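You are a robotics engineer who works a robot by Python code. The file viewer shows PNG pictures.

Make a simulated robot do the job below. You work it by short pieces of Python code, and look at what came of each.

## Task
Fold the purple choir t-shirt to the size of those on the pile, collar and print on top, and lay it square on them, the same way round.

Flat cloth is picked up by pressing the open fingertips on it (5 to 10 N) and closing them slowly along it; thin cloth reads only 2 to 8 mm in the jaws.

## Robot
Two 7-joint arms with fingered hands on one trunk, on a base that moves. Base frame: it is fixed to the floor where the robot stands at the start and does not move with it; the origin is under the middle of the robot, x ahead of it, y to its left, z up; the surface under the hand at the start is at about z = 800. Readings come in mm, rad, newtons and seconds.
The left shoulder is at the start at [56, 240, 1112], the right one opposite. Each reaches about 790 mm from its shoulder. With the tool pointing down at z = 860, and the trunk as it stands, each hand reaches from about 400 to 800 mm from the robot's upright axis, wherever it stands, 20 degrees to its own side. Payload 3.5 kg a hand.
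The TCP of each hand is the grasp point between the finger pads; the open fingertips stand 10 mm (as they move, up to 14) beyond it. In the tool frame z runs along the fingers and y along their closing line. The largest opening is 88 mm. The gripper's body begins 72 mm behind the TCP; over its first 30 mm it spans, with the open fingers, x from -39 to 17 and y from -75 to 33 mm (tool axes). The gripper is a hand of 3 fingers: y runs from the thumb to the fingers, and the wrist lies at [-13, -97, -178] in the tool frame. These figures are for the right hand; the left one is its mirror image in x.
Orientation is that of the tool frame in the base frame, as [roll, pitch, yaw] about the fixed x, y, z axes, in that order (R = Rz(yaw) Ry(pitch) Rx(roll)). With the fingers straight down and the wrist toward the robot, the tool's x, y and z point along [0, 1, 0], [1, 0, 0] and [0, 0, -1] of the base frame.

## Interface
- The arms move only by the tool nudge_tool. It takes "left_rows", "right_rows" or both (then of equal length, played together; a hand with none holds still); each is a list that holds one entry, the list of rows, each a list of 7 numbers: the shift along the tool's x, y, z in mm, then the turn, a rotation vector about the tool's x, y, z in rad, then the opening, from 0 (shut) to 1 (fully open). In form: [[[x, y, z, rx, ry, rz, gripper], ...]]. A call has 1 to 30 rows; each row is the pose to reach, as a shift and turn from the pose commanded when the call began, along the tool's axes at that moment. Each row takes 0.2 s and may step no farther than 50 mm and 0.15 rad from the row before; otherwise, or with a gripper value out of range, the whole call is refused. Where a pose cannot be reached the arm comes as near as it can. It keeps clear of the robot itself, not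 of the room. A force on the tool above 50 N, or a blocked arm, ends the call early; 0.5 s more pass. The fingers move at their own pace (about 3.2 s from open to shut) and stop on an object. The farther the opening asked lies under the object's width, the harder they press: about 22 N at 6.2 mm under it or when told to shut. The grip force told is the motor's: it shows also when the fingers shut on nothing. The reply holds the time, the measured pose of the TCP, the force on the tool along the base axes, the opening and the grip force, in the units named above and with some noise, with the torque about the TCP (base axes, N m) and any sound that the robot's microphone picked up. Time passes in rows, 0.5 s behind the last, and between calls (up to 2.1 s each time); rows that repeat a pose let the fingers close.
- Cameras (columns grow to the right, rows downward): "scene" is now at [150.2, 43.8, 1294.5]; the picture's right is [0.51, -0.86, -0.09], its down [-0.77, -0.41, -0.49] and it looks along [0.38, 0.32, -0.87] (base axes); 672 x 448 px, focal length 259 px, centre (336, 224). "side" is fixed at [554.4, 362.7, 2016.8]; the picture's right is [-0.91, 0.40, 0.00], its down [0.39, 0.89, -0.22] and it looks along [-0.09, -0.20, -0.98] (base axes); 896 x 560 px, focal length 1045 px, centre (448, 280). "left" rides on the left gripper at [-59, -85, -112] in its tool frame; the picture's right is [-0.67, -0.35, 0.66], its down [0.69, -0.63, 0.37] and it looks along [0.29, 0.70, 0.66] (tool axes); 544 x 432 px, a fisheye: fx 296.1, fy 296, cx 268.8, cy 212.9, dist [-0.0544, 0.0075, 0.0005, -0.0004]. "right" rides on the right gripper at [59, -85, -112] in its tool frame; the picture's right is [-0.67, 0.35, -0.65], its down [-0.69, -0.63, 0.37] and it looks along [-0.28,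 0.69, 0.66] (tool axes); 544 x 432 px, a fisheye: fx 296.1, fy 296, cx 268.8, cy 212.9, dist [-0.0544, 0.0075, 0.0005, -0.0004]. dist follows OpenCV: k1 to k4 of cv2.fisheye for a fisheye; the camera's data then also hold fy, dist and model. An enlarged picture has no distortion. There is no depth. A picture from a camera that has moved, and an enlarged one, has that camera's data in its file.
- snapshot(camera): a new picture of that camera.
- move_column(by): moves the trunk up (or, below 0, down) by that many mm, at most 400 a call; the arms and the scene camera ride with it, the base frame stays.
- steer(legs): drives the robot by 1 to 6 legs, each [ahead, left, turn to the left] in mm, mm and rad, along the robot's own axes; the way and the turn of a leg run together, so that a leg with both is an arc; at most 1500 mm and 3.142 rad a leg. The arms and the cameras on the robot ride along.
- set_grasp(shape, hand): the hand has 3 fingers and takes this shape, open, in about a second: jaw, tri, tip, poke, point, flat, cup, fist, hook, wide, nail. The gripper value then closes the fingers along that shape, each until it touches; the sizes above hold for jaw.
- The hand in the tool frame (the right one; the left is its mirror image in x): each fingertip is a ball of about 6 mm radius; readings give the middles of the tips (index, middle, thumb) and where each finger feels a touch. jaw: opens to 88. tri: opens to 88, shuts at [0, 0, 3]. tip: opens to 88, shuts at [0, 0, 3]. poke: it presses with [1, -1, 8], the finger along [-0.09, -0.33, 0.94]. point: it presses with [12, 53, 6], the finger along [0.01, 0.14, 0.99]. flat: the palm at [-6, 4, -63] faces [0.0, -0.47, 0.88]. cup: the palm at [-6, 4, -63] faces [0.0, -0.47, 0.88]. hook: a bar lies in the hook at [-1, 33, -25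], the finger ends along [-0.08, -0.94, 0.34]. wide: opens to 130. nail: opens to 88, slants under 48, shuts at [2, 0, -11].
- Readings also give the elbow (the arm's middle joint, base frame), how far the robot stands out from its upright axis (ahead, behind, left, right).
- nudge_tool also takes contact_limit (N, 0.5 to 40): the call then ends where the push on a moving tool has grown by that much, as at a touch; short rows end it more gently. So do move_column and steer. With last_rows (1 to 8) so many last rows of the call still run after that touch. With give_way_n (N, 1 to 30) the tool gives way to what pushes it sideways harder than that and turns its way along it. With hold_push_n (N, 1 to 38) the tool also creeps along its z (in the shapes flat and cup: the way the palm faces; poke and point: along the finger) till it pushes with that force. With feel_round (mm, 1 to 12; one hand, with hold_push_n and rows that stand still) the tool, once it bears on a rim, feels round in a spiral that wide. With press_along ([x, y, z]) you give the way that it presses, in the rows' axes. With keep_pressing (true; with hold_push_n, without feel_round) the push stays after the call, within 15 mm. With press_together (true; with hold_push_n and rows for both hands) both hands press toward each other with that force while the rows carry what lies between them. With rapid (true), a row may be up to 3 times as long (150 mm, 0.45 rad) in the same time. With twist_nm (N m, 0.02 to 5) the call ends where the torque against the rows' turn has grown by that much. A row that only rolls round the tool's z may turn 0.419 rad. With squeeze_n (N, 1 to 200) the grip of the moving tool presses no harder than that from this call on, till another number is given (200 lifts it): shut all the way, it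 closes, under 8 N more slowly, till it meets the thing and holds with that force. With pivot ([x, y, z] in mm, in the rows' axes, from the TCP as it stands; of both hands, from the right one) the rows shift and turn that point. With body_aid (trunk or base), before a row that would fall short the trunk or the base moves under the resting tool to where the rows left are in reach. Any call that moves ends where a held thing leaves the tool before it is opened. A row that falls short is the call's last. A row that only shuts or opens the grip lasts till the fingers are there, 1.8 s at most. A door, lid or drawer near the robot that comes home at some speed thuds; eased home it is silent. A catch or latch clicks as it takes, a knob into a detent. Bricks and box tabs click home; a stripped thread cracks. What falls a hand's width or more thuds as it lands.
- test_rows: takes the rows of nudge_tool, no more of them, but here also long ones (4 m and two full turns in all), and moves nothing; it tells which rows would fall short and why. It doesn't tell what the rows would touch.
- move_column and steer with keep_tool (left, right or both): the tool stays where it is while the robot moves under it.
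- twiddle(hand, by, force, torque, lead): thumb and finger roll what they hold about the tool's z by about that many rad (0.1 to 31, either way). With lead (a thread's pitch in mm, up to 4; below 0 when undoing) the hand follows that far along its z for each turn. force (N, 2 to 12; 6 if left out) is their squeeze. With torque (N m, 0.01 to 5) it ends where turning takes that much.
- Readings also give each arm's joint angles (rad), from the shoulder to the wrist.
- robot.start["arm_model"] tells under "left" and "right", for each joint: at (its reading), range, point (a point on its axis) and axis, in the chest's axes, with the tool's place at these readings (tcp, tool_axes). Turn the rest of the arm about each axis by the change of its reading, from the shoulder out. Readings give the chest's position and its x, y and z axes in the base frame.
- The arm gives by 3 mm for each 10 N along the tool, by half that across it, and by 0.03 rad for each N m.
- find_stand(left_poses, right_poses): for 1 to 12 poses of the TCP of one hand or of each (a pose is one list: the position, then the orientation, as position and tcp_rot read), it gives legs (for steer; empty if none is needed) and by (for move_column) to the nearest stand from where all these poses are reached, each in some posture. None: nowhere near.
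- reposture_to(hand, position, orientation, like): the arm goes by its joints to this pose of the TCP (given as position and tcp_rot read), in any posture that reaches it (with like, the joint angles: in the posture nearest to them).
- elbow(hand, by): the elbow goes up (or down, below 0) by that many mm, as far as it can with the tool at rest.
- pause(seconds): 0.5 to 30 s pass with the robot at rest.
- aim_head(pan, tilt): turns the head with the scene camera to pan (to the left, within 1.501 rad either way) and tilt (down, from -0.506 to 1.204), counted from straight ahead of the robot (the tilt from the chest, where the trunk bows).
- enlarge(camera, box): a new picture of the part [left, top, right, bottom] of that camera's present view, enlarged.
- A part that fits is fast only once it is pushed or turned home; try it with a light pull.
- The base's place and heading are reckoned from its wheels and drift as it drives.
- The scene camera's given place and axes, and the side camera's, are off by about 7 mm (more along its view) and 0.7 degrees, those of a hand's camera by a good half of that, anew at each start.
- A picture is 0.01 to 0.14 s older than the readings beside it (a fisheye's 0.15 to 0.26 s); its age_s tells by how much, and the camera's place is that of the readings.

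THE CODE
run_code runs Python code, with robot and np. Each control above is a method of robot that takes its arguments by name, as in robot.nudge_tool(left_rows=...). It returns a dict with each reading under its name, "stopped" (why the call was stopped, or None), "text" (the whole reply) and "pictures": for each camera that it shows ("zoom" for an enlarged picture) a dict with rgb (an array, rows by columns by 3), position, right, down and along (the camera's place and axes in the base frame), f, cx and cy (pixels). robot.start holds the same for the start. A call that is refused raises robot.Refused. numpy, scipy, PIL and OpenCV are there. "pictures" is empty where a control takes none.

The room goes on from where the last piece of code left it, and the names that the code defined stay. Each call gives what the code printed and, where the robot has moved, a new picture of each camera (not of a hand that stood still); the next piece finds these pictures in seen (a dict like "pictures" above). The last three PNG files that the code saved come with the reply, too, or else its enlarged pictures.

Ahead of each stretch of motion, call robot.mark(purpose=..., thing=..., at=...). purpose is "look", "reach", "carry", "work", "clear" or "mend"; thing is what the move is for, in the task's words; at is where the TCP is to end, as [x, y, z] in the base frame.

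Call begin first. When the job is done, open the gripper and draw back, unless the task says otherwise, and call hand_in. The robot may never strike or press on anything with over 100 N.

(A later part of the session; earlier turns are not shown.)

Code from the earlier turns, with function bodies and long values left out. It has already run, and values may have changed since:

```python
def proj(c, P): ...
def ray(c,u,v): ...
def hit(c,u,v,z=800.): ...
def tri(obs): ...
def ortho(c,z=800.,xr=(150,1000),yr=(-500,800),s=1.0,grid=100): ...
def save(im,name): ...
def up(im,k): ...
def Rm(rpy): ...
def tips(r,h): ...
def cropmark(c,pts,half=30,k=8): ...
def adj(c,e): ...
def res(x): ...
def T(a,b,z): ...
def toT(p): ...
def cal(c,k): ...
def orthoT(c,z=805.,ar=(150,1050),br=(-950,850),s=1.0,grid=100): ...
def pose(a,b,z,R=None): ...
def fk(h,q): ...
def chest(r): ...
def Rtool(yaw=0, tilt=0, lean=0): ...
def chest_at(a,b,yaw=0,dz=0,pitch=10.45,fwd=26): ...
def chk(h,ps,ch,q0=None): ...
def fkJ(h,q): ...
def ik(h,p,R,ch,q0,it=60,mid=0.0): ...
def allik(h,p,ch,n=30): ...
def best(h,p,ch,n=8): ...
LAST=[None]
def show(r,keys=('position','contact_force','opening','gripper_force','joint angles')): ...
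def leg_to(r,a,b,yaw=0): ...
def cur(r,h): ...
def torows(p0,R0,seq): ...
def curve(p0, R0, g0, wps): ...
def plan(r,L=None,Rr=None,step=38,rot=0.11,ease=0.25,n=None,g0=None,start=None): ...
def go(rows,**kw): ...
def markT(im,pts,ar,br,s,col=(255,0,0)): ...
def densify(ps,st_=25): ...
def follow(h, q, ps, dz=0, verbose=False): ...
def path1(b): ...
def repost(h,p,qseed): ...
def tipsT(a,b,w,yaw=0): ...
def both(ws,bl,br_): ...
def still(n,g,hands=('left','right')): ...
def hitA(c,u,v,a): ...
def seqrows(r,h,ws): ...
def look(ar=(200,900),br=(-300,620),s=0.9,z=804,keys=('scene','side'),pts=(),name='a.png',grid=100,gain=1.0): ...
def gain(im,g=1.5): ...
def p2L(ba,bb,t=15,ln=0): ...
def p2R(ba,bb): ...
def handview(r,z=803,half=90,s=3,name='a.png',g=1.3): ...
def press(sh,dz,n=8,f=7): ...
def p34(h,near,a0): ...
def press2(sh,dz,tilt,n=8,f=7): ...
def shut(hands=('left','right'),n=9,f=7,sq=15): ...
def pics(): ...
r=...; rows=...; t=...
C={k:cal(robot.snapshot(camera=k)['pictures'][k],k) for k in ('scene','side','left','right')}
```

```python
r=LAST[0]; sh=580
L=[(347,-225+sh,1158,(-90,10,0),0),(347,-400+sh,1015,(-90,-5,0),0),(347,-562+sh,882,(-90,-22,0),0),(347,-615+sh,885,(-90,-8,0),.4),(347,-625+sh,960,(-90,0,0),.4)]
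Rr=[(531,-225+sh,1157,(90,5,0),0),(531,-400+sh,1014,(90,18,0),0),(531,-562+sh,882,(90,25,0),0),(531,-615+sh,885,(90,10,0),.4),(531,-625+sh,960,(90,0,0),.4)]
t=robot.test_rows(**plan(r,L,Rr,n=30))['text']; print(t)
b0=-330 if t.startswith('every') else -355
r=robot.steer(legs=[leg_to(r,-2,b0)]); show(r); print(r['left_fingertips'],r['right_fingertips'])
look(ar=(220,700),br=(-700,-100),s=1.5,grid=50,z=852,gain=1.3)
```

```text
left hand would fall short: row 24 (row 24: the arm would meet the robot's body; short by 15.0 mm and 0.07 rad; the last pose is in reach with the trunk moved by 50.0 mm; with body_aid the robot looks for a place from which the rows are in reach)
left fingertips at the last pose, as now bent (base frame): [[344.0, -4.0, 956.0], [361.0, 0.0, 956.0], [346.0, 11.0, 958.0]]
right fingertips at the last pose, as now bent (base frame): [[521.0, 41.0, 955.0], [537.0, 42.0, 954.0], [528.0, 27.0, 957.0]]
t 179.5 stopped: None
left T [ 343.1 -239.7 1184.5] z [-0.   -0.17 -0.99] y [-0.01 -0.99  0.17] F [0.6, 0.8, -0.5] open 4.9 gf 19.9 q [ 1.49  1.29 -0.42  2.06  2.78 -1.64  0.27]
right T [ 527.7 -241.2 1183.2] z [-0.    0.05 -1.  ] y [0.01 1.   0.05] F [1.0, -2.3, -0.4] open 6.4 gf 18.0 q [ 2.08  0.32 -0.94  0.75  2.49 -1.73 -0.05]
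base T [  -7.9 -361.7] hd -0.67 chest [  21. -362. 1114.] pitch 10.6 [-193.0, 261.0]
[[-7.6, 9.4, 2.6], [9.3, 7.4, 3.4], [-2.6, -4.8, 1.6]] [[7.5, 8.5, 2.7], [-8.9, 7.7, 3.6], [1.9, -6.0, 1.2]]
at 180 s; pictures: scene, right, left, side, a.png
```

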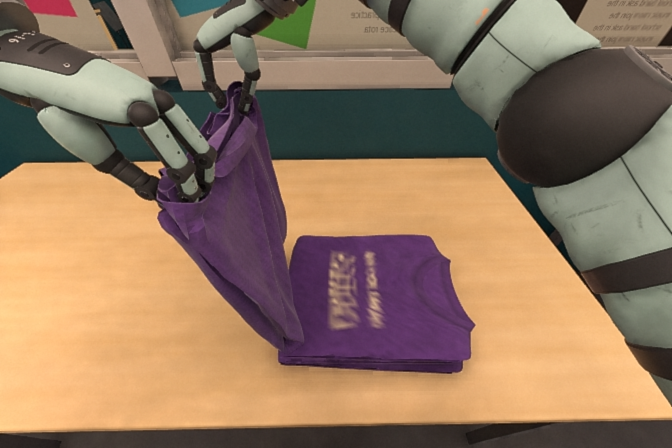

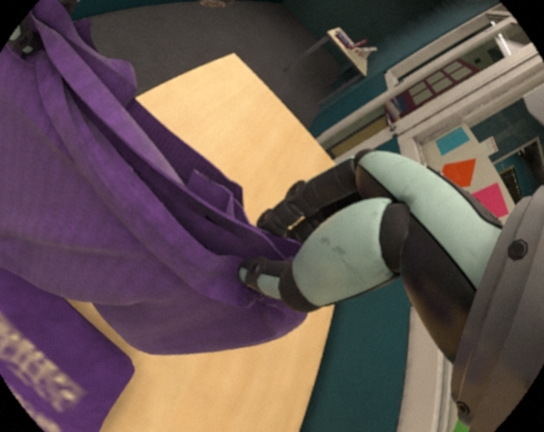

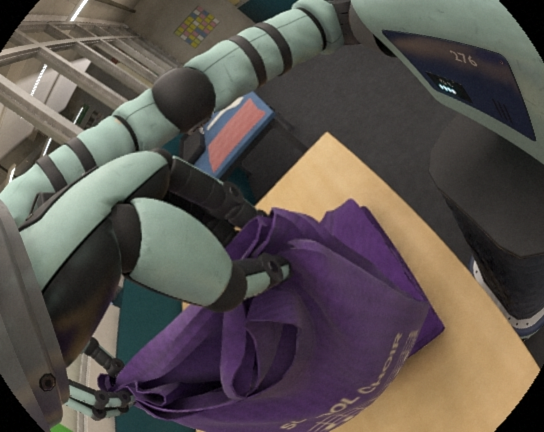

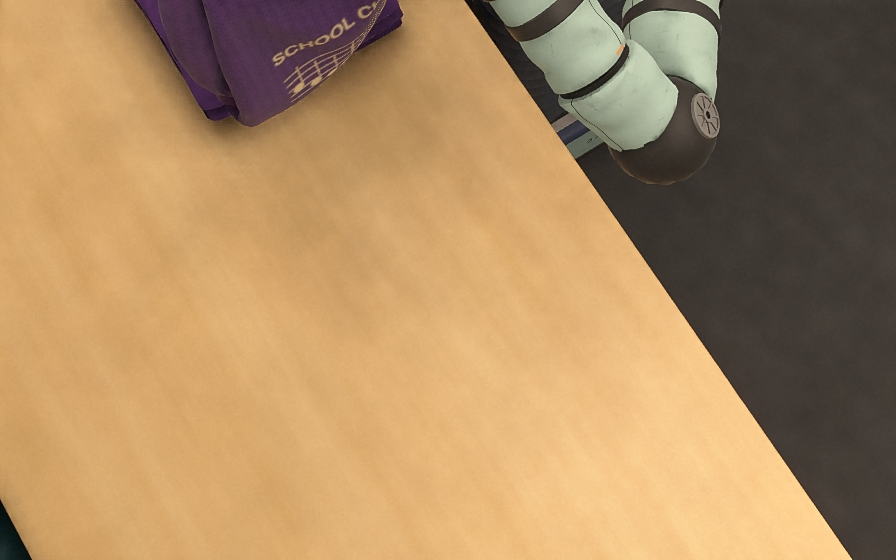

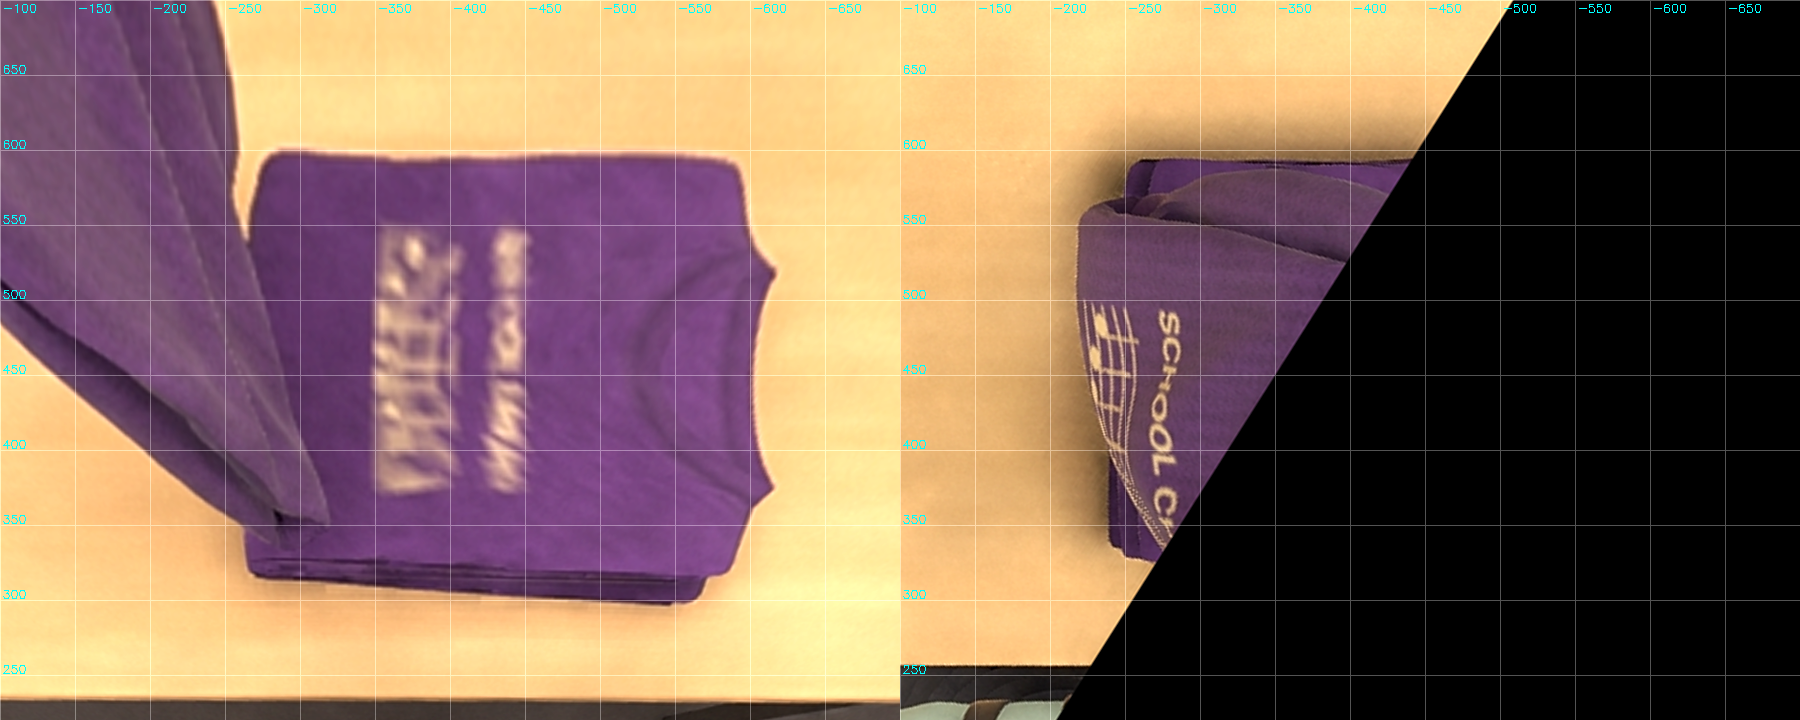

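```python
robot.mark(purpose='carry',thing='folded purple choir t-shirt onto the pile',at=T(347,-562,882).tolist())
r=LAST[0]
L=[(346,-205,1178,(-90,12,0),0),(347,-212,1156,(-90,11,0),0),(347,-275,1128,(-90,6,0),0),(347,-360,1050,(-90,0,0),0),(347,-445,968,(-90,-10,0),0)]
Rr=[(529,-235,1177,(90,3,0),0),(530,-235,1156,(90,4,0),0),(531,-280,1127,(90,8,0),0),(531,-362,1050,(90,14,0),0),(531,-447,968,(90,19,0),0)]
rows=plan(r,L,Rr,step=15,ease=.3)
t=robot.test_rows(**rows)['text']; print(len(rows['left_rows'][0]),t)
if t.startswith('every'):
    r=go(rows); print(r['left_fingertips'],r['right_fingertips'])
    look(ar=(220,700),br=(-700,-100),s=1.5,grid=50,z=866,gain=1.3)
```

```text
29 every row is in reach
left fingertips at the last pose, as now bent (base frame): [[402.0, -399.0, 963.0], [419.0, -395.0, 964.0], [404.0, -385.0, 968.0]]
right fingertips at the last pose, as now bent (base frame): [[582.0, -356.0, 967.0], [598.0, -355.0, 966.0], [589.0, -370.0, 964.0]]
t 188.4 stopped: None
left T [ 346.4 -445.2  968.2] z [-0.    0.17 -0.99] y [ 0.   -0.99 -0.17] F [0.9, 0.2, -0.1] open 4.9 gf 19.7 q [ 1.63  0.54 -1.08  1.97  1.93 -1.52  0.65]
right T [ 530.7 -446.1  967.8] z [ 0.    0.33 -0.94] y [0.   0.94 0.33] F [0.9, -4.1, 1.4] open 6.1 gf 17.7 q [ 1.19  0.86 -0.7   1.53  2.37 -1.37 -0.49]
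base T [  -7.9 -361.7] hd -0.67 chest [  22. -363. 1114.] pitch 10.6 [-193.0, 261.0]
  > left joints allow a turn about the tool's z of: [1.222, -1.745]
  > right joints allow a turn about the tool's z of: [3.316, -0.873]
[[-7.6, 9.4, 2.6], [9.3, 7.4, 3.4], [-2.6, -4.8, 1.6]] [[7.5, 8.5, 2.7], [-8.9, 7.7, 3.6], [1.9, -6.0, 1.2]]
at 189 s; pictures: scene, right, left, side, a.png
```

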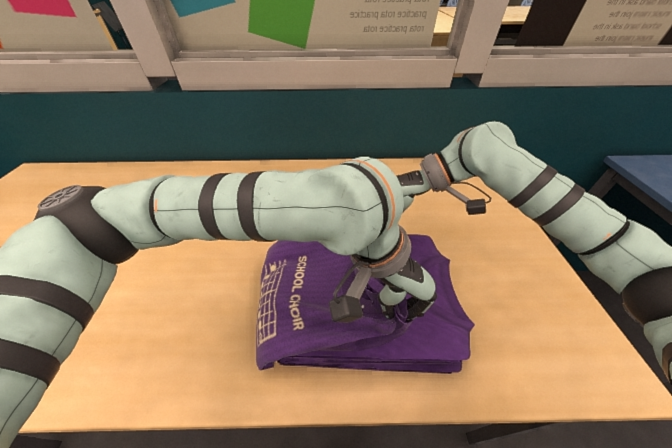

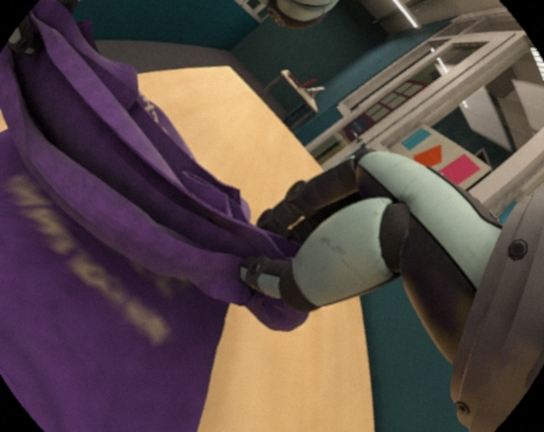

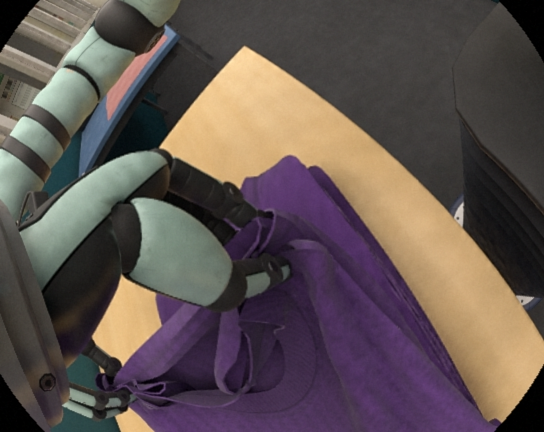

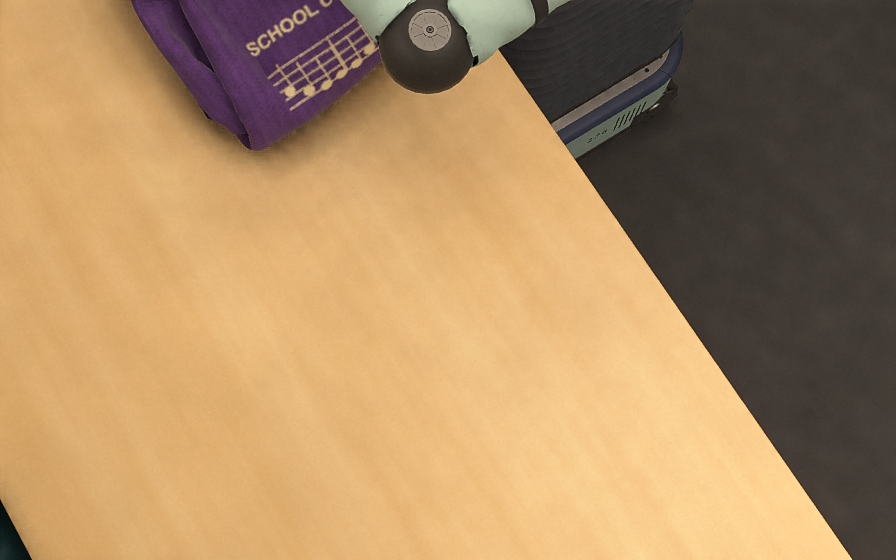

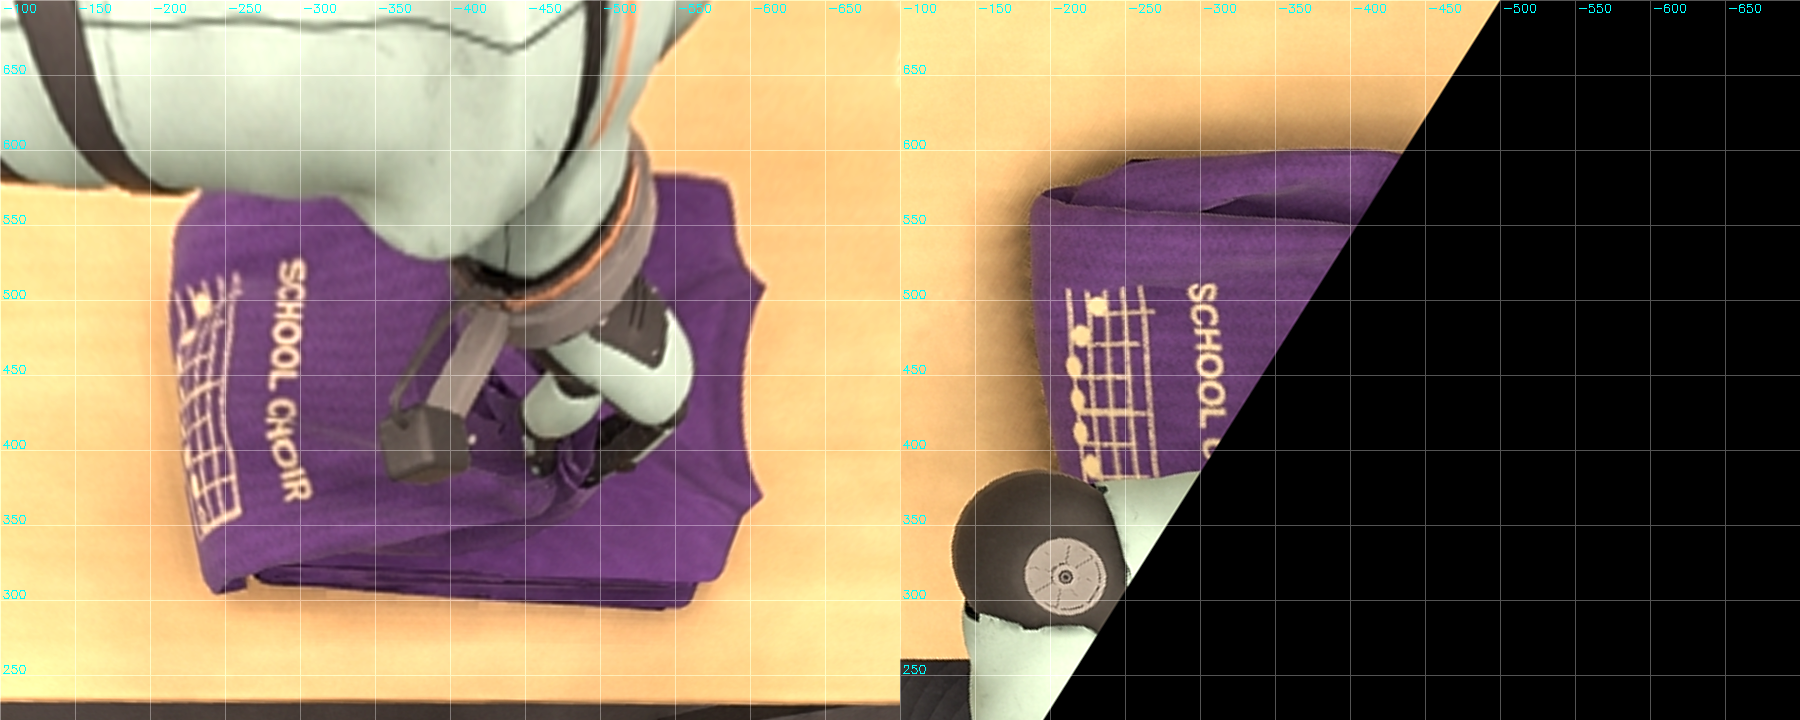

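```python
r=LAST[0]
L=[(347,-505,918,(-90,-17,0),0),(347,-552,884,(-90,-22,0),0)]
Rr=[(531,-507,918,(90,23,0),0),(531,-554,884,(90,26,0),0)]
rows=plan(r,L,Rr,step=11,ease=.4)
t=robot.test_rows(**rows)['text']; print(len(rows['left_rows'][0]),t)
if t.startswith('every'):
    r=go(rows); print(r['left_fingertips'],r['right_fingertips'])
    look(ar=(220,700),br=(-700,-100),s=1.5,grid=50,z=866,gain=1.3)
```

```text
16 every row is in reach
left fingertips at the last pose, as now bent (base frame): [[418.0, -503.0, 877.0], [434.0, -500.0, 878.0], [420.0, -490.0, 884.0]]
right fingertips at the last pose, as now bent (base frame): [[598.0, -463.0, 885.0], [613.0, -461.0, 883.0], [605.0, -477.0, 880.0]]
t 192.4 stopped: None
left T [ 347.1 -550.7  883.2] z [-0.    0.37 -0.93] y [ 0.   -0.93 -0.37] F [0.1, 0.4, 0.9] open 4.6 gf 19.9 q [ 1.7   0.07 -1.28  1.42  1.87 -1.56  0.59]
right T [ 531.2 -554.7  883.5] z [-0.01  0.44 -0.9 ] y [-0.    0.9   0.44] F [-0.7, -1.4, 1.2] open 6.1 gf 17.6 q [ 0.91  0.92 -0.56  1.33  2.6  -1.52 -0.87]
base T [  -7.9 -361.6] hd -0.67 chest [  21. -364. 1114.] pitch 10.6 [-193.0, 261.0]
  > left joints allow a turn about the tool's z of: [0.698, -0.873]
  > right joints allow a turn about the tool's z of: [1.047, -0.698]
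[[-7.6, 9.4, 2.6], [9.3, 7.4, 3.4], [-2.6, -4.8, 1.6]] [[7.5, 8.5, 2.7], [-8.9, 7.7, 3.6], [1.9, -6.0, 1.2]]
at 193 s; pictures: scene, right, left, side, a.png
```

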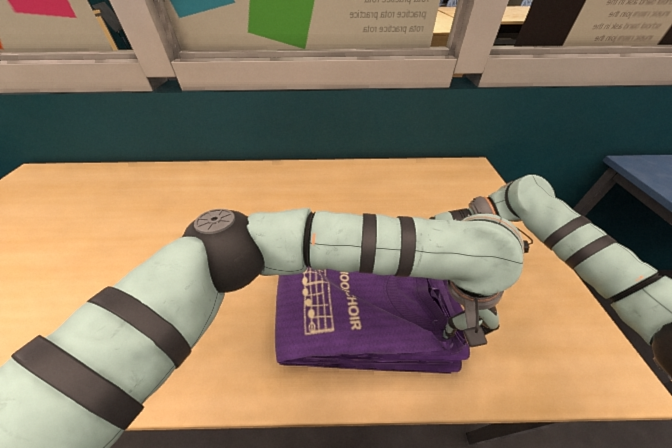

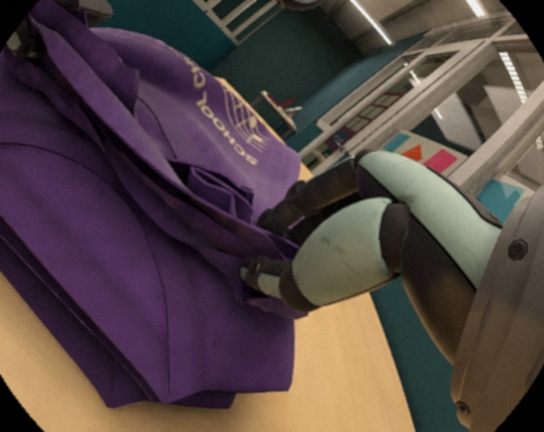

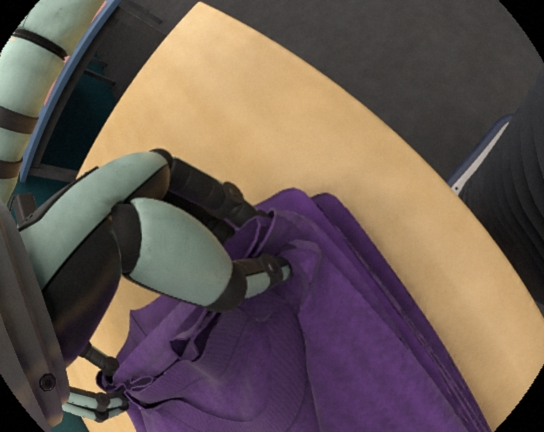

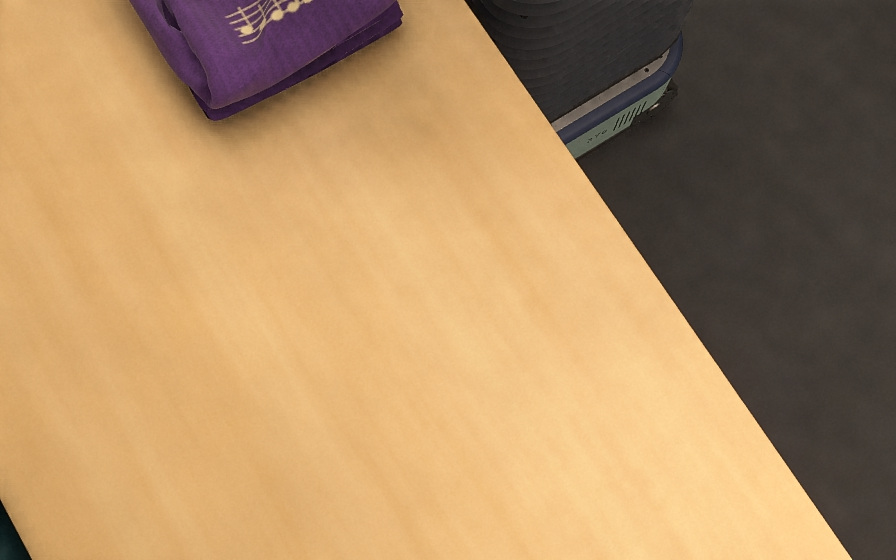

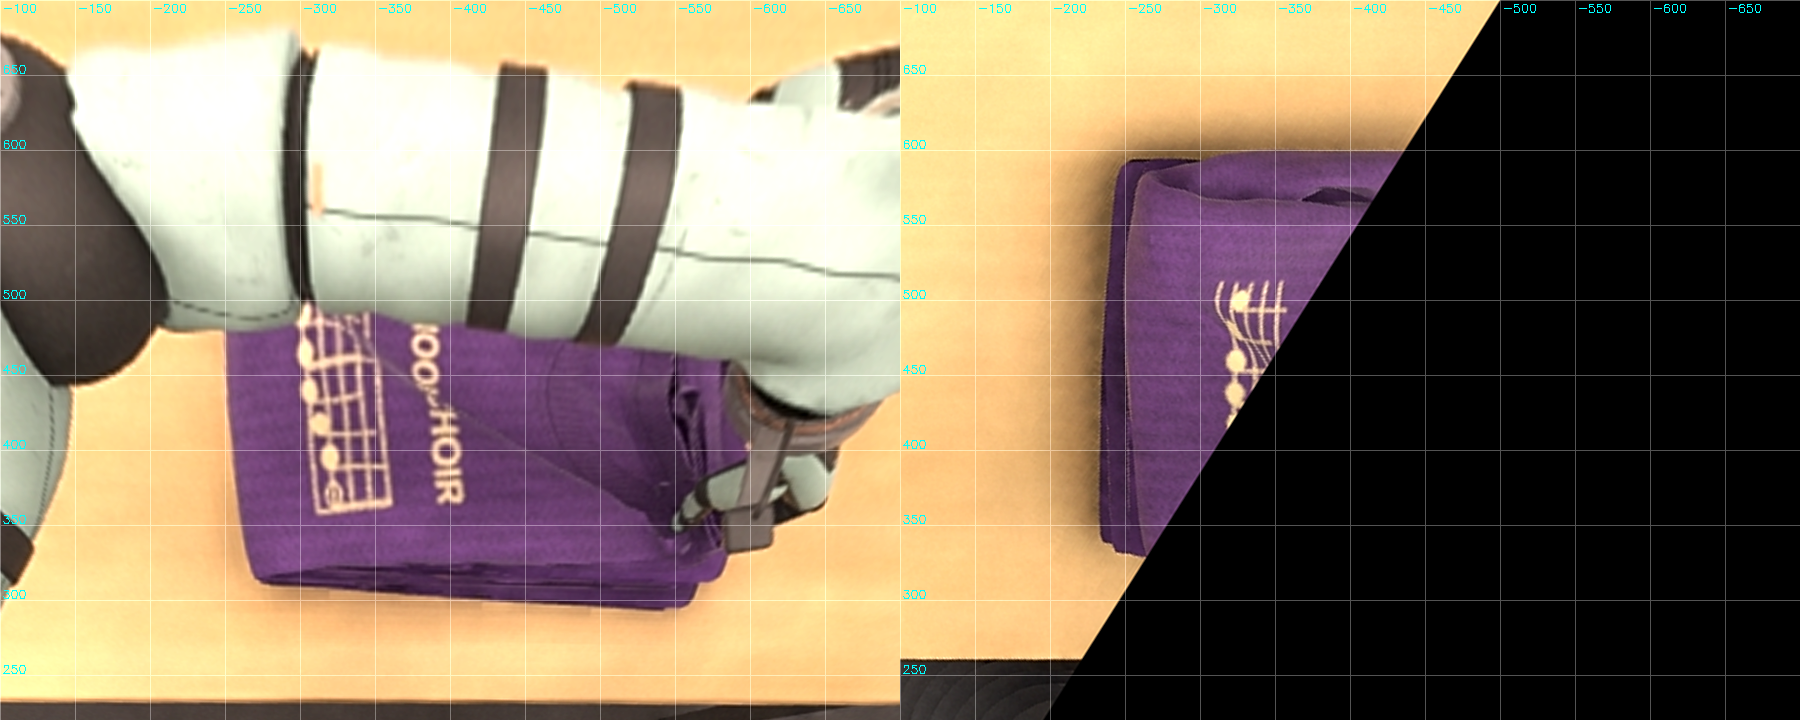

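```python
r=LAST[0]
L=[(347,-552,882,(-90,-22,0),0),(347,-554,881,(-90,-22,0),0),(347,-556,880,(-90,-22,0),0),(347,-557,879,(-90,-22,0),0)]
Rr=[(532,-558,882,(90,26,0),0),(533,-563,881,(90,26,0),0),(534,-568,880,(90,26,0),0),(535,-571,879,(90,26,0),0)]
r=go(dict(left_rows=seqrows(r,'left',L),right_rows=seqrows(r,'right',Rr)))
look(ar=(220,700),br=(-700,-100),s=1.5,grid=50,z=866,gain=1.3)
c=robot.snapshot(camera='left')['pictures']['left']; c2=robot.snapshot(camera='right')['pictures']['right']
save(gain(np.hstack([up(c['rgb'],1.6),up(c2['rgb'],1.6)]),1.6),'b.png')
```

```text
t 197.3 stopped: None
left T [ 347.3 -557.8  879.7] z [-0.    0.38 -0.92] y [ 0.   -0.92 -0.38] F [1.4, 0.4, 3.9] open 4.6 gf 20.1 q [ 1.71  0.04 -1.28  1.37  1.88 -1.56  0.57]
right T [ 534.5 -571.   879.2] z [ 0.    0.44 -0.9 ] y [0.   0.9  0.44] F [-1.9, 0.1, -1.4] open 6.1 gf 18.1 q [ 0.91  0.93 -0.55  1.3   2.62 -1.56 -0.9 ]
base T [  -7.9 -361.6] hd -0.67 chest [  21. -365. 1114.] pitch 10.6 [-193.0, 261.0]
  > left joints allow a turn about the tool's z of: [0.698, -0.873]
  > right joints allow a turn about the tool's z of: [1.047, -0.698]
at 199 s; pictures: scene, right, left, side, a.png, b.png
```

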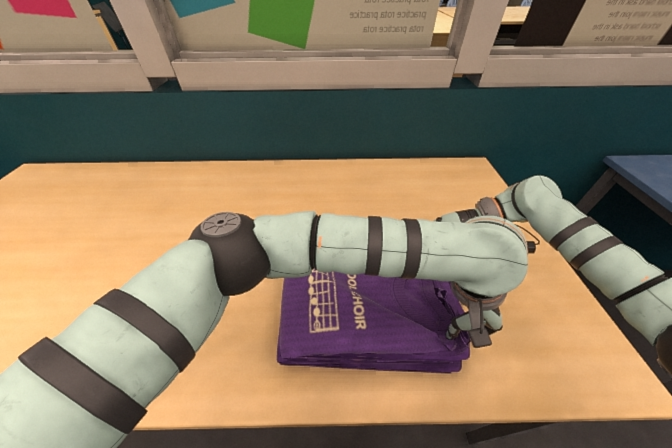

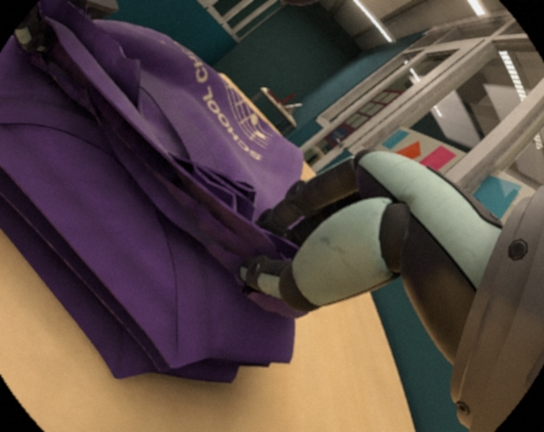

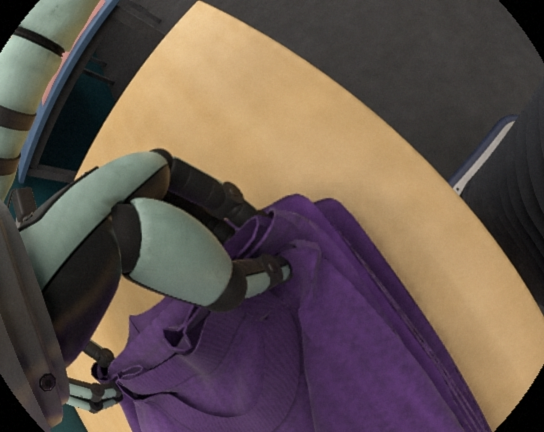

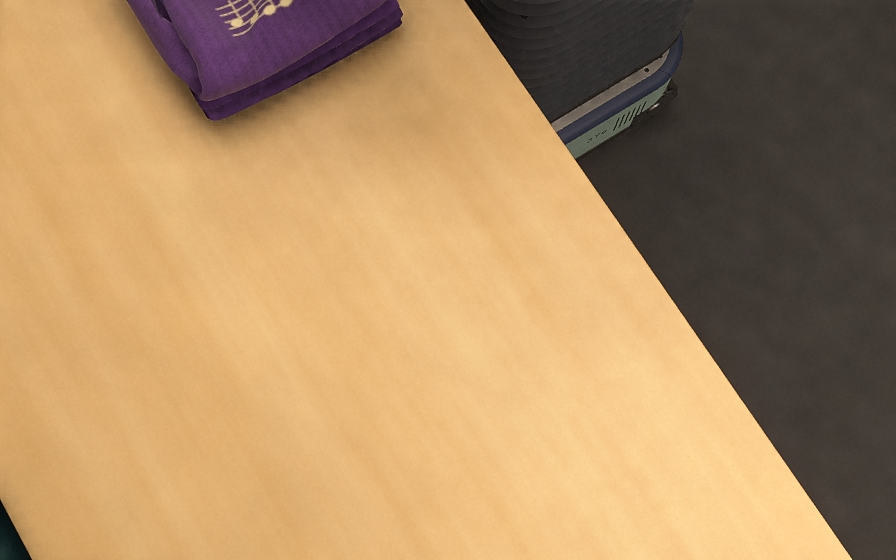

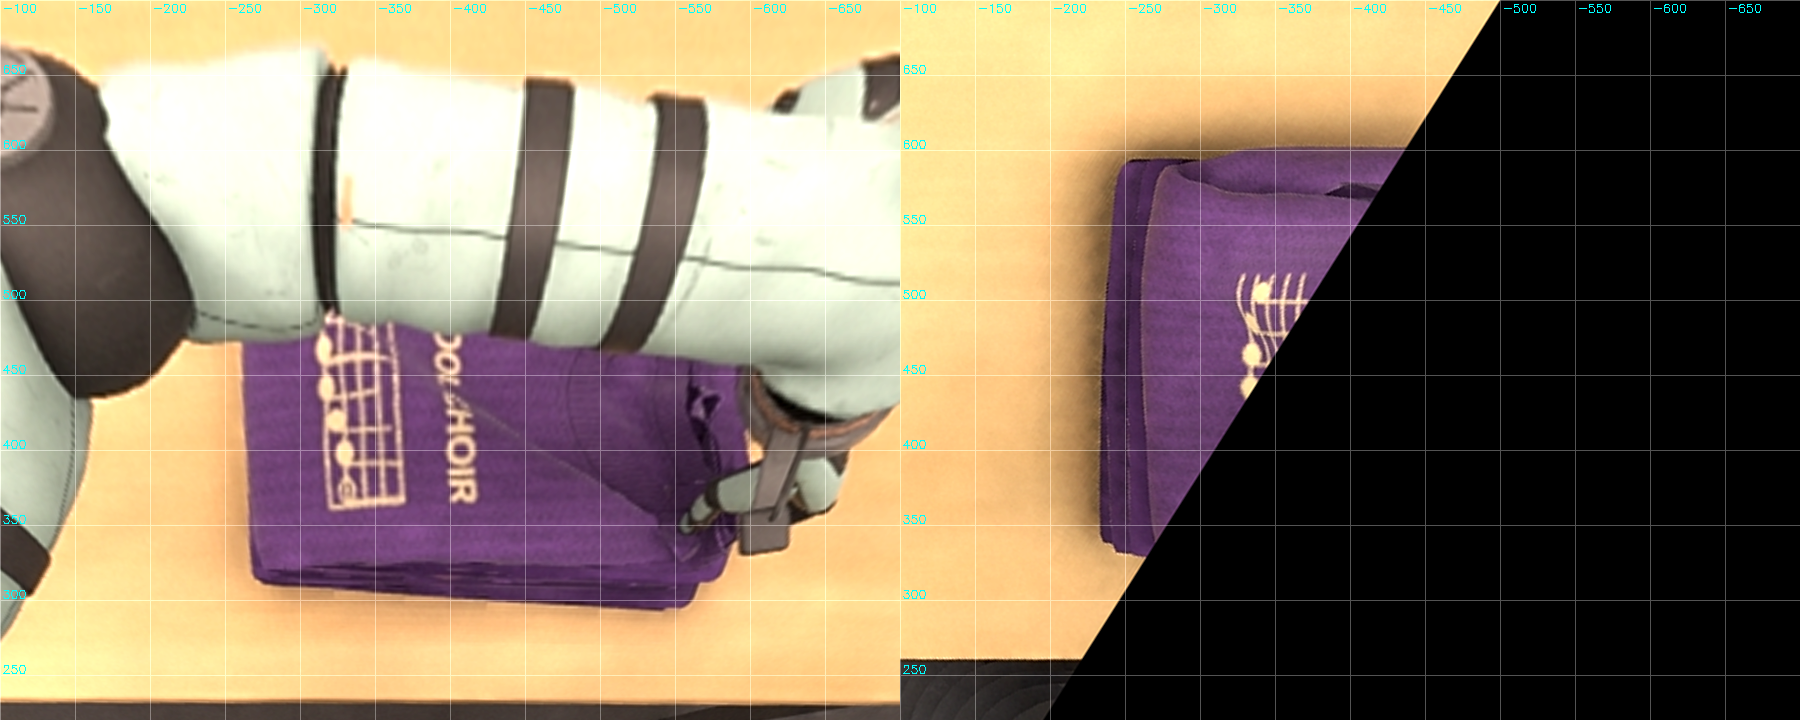

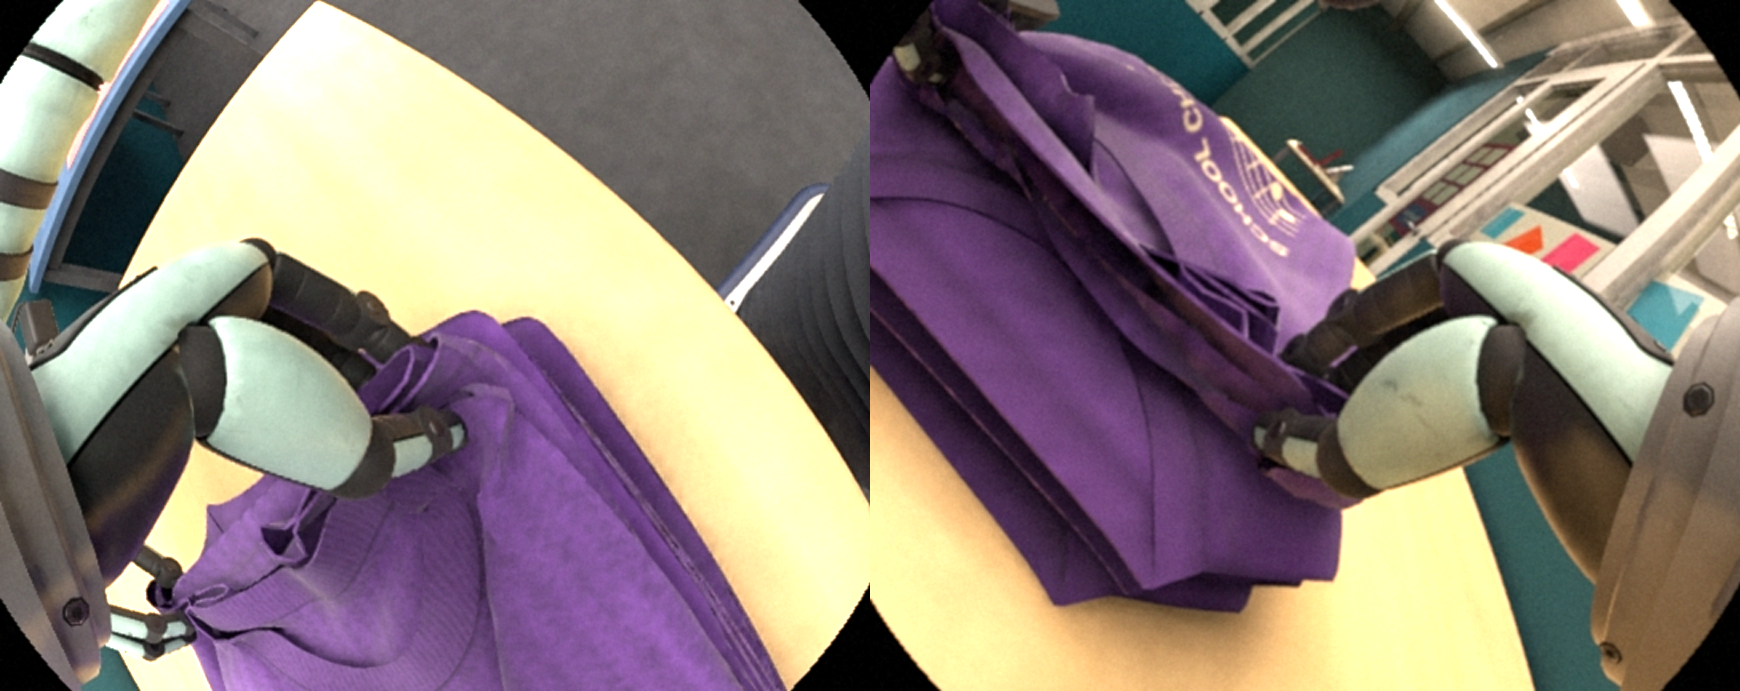

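```python
robot.mark(purpose='clear',thing='folded purple choir t-shirt on the pile',at=T(347,-605,925).tolist())
r=LAST[0]
db=[1,4,9,16,25,34,42,47,49,49]; dz=[0,0,-1,-2,-3,-3,-2,5,20,38]; gg=[.14,.22,.3,.36,.38,.38,.38,.4,.42,.44]; tf=[.95,.85,.7,.55,.42,.32,.25,.2,.15,.1]
L=[(347,-558-d,879.5+z,(-90,-22*t,0),g) for d,z,g,t in zip(db,dz,gg,tf)]
Rr=[(534.5,-571-d,879+z,(90,26*t,0),g) for d,z,g,t in zip(db,dz,gg,tf)]
rows=dict(left_rows=seqrows(r,'left',L),right_rows=seqrows(r,'right',Rr))
t=robot.test_rows(**rows)['text']; print(t)
if t.startswith('every'):
    r=go(rows,squeeze_n=200); print(r['left_fingertips'],r['right_fingertips'])
    c=robot.snapshot(camera='left')['pictures']['left']; c2=robot.snapshot(camera='right')['pictures']['right']
    save(gain(np.hstack([up(c['rgb'],1.6),up(c2['rgb'],1.6)]),1.6),'b.png')
```

```text
every row is in reach
left fingertips at the last pose, as now bent (base frame): [[425.0, -560.0, 914.0], [442.0, -556.0, 914.0], [427.0, -545.0, 916.0]]
right fingertips at the last pose, as now bent (base frame): [[611.0, -528.0, 914.0], [627.0, -526.0, 913.0], [618.0, -542.0, 916.0]]
t 201.9 stopped: None
left T [ 347.2 -606.6  916.6] z [ 0.    0.04 -1.  ] y [-0.   -1.   -0.04] F [0.8, 0.6, 0.0] open 38.0 gf 0.0 q [ 1.61  0.06 -1.14  1.47  1.63 -1.32  0.49]
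right T [ 535.  -620.4  917.2] z [-0.    0.05 -1.  ] y [-0.    1.    0.05] F [0.8, -3.7, -0.1] open 36.8 gf 0.1 q [ 1.11  1.09 -0.7   1.4   2.47 -1.7  -0.62]
base T [  -7.9 -361.7] hd -0.67 chest [  21. -365. 1114.] pitch 10.6 [-193.0, 261.0]
  > left joints allow a turn about the tool's z of: [0.873, -1.222]
  > right joints allow a turn about the tool's z of: [2.618, -0.698]
[[-5.3, 24.4, 3.6], [8.3, 24.5, 2.9], [-0.2, -25.3, 2.6]] [[4.8, 24.6, 3.0], [-9.7, 25.1, 3.3], [-0.6, -25.2, 4.1]]
at 202 s; pictures: scene, right, left, side, b.png
```

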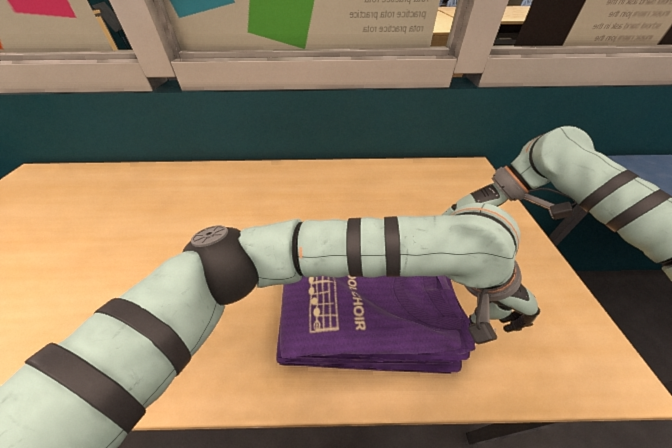

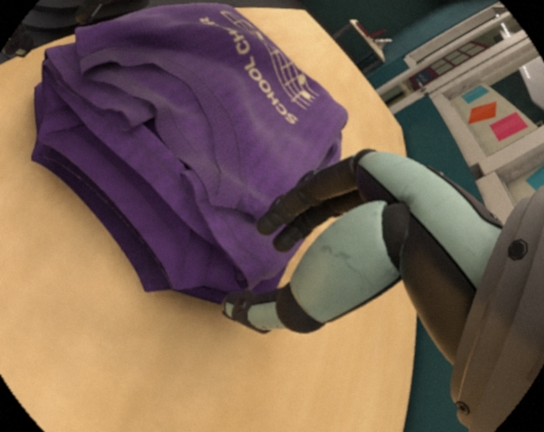

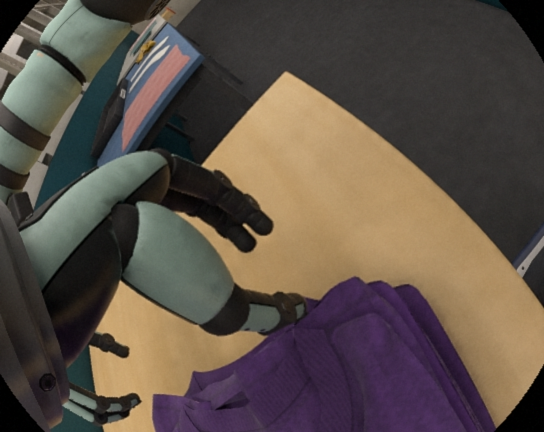

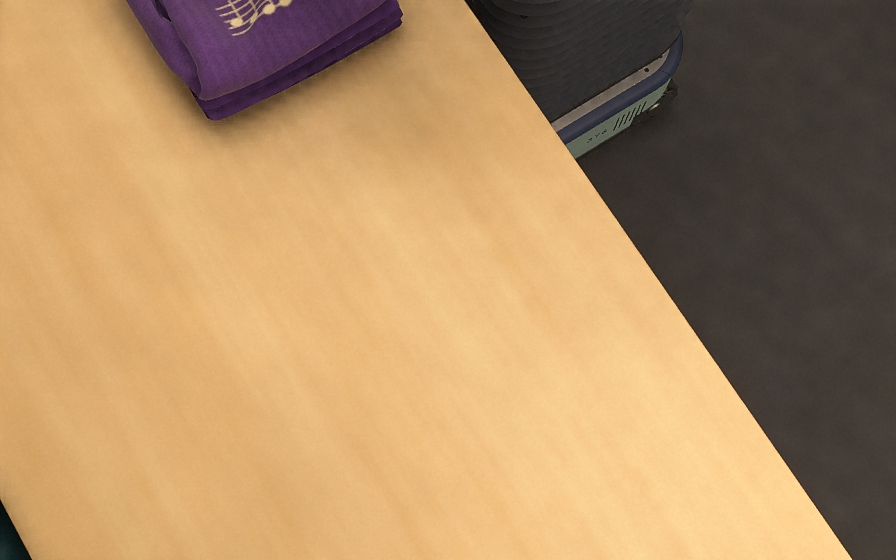

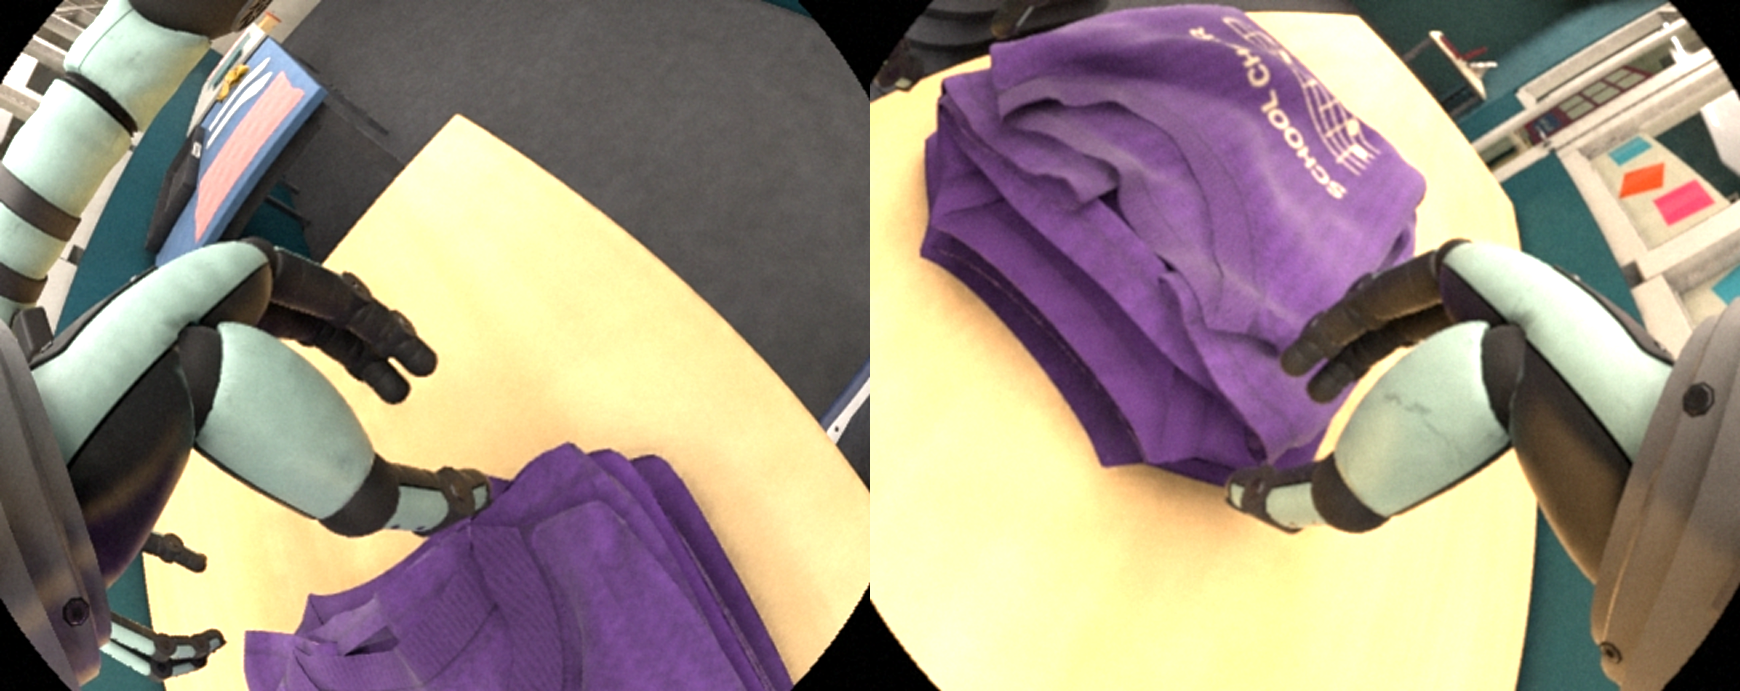

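```python
robot.mark(purpose='clear',thing='folded purple choir t-shirt on the pile',at=T(430,-130,1010).tolist())
r=LAST[0]
L=[(355,-560,985,(-88,0,0),.6),(400,-330,1020,(-75,0,0),.9),(430,-130,1010,(-60,0,0),1.0)]
Rr=[(528,-640,960,(86,0,0),.6),(500,-675,995,(75,0,0),.9),(470,-700,1010,(60,0,0),1.0)]
rows=plan(r,L,Rr,step=34,ease=.4)
t=robot.test_rows(**rows)['text']; print(len(rows['left_rows'][0]),t)
if t.startswith('every'):
    r=go(rows)
    ZC=robot.enlarge(camera='scene',box=[255,210,505,390])['pictures']['zoom']; save(gain(ZC['rgb'],1.4),'c.png')
    ims=[orthoT(cal(k,n),z=875,ar=(260,660),br=(-680,-200),s=1.25,grid=50) for k,n in ((ZC,'scene'),(robot.snapshot(camera='left')['pictures']['left'],'left'),(robot.snapshot(camera='right')['pictures']['right'],'right'))]
    save(gain(np.hstack(ims),1.4),'a.png')
```

```text
20 every row is in reach
left fingertips at the last pose, as now bent (base frame): [[455.0, -88.0, 1006.0], [466.0, -80.0, 1006.0], [427.0, -45.0, 1005.0]]
right fingertips at the last pose, as now bent (base frame): [[571.0, -599.0, 1007.0], [584.0, -604.0, 1006.0], [557.0, -647.0, 1007.0]]
t 206.5 stopped: None
left T [ 429.5 -128.7 1008.5] z [ 0.   -0.01 -1.  ] y [ 0.5  -0.86  0.01] F [-0.4, 0.2, 0.2] open 84.4 gf 0.0 q [ 0.93  1.57 -0.48  2.14  2.23 -1.27  0.14]
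right T [ 469.8 -699.2 1009.9] z [ 0.  0. -1.] y [0.5  0.86 0.  ] F [1.2, -0.1, 1.1] open 82.1 gf 0.1 q [ 0.93  1.62 -0.56  1.8   2.47 -1.37 -0.26]
base T [  -7.9 -361.7] hd -0.67 chest [  20. -363. 1115.] pitch 10.5 [-193.0, 261.0]
  > left joints allow a turn about the tool's z of: [0.873, -1.745]
  > right joints allow a turn about the tool's z of: [2.094, -0.698]
at 207 s; pictures: scene, right, left, side, c.png, a.png
```

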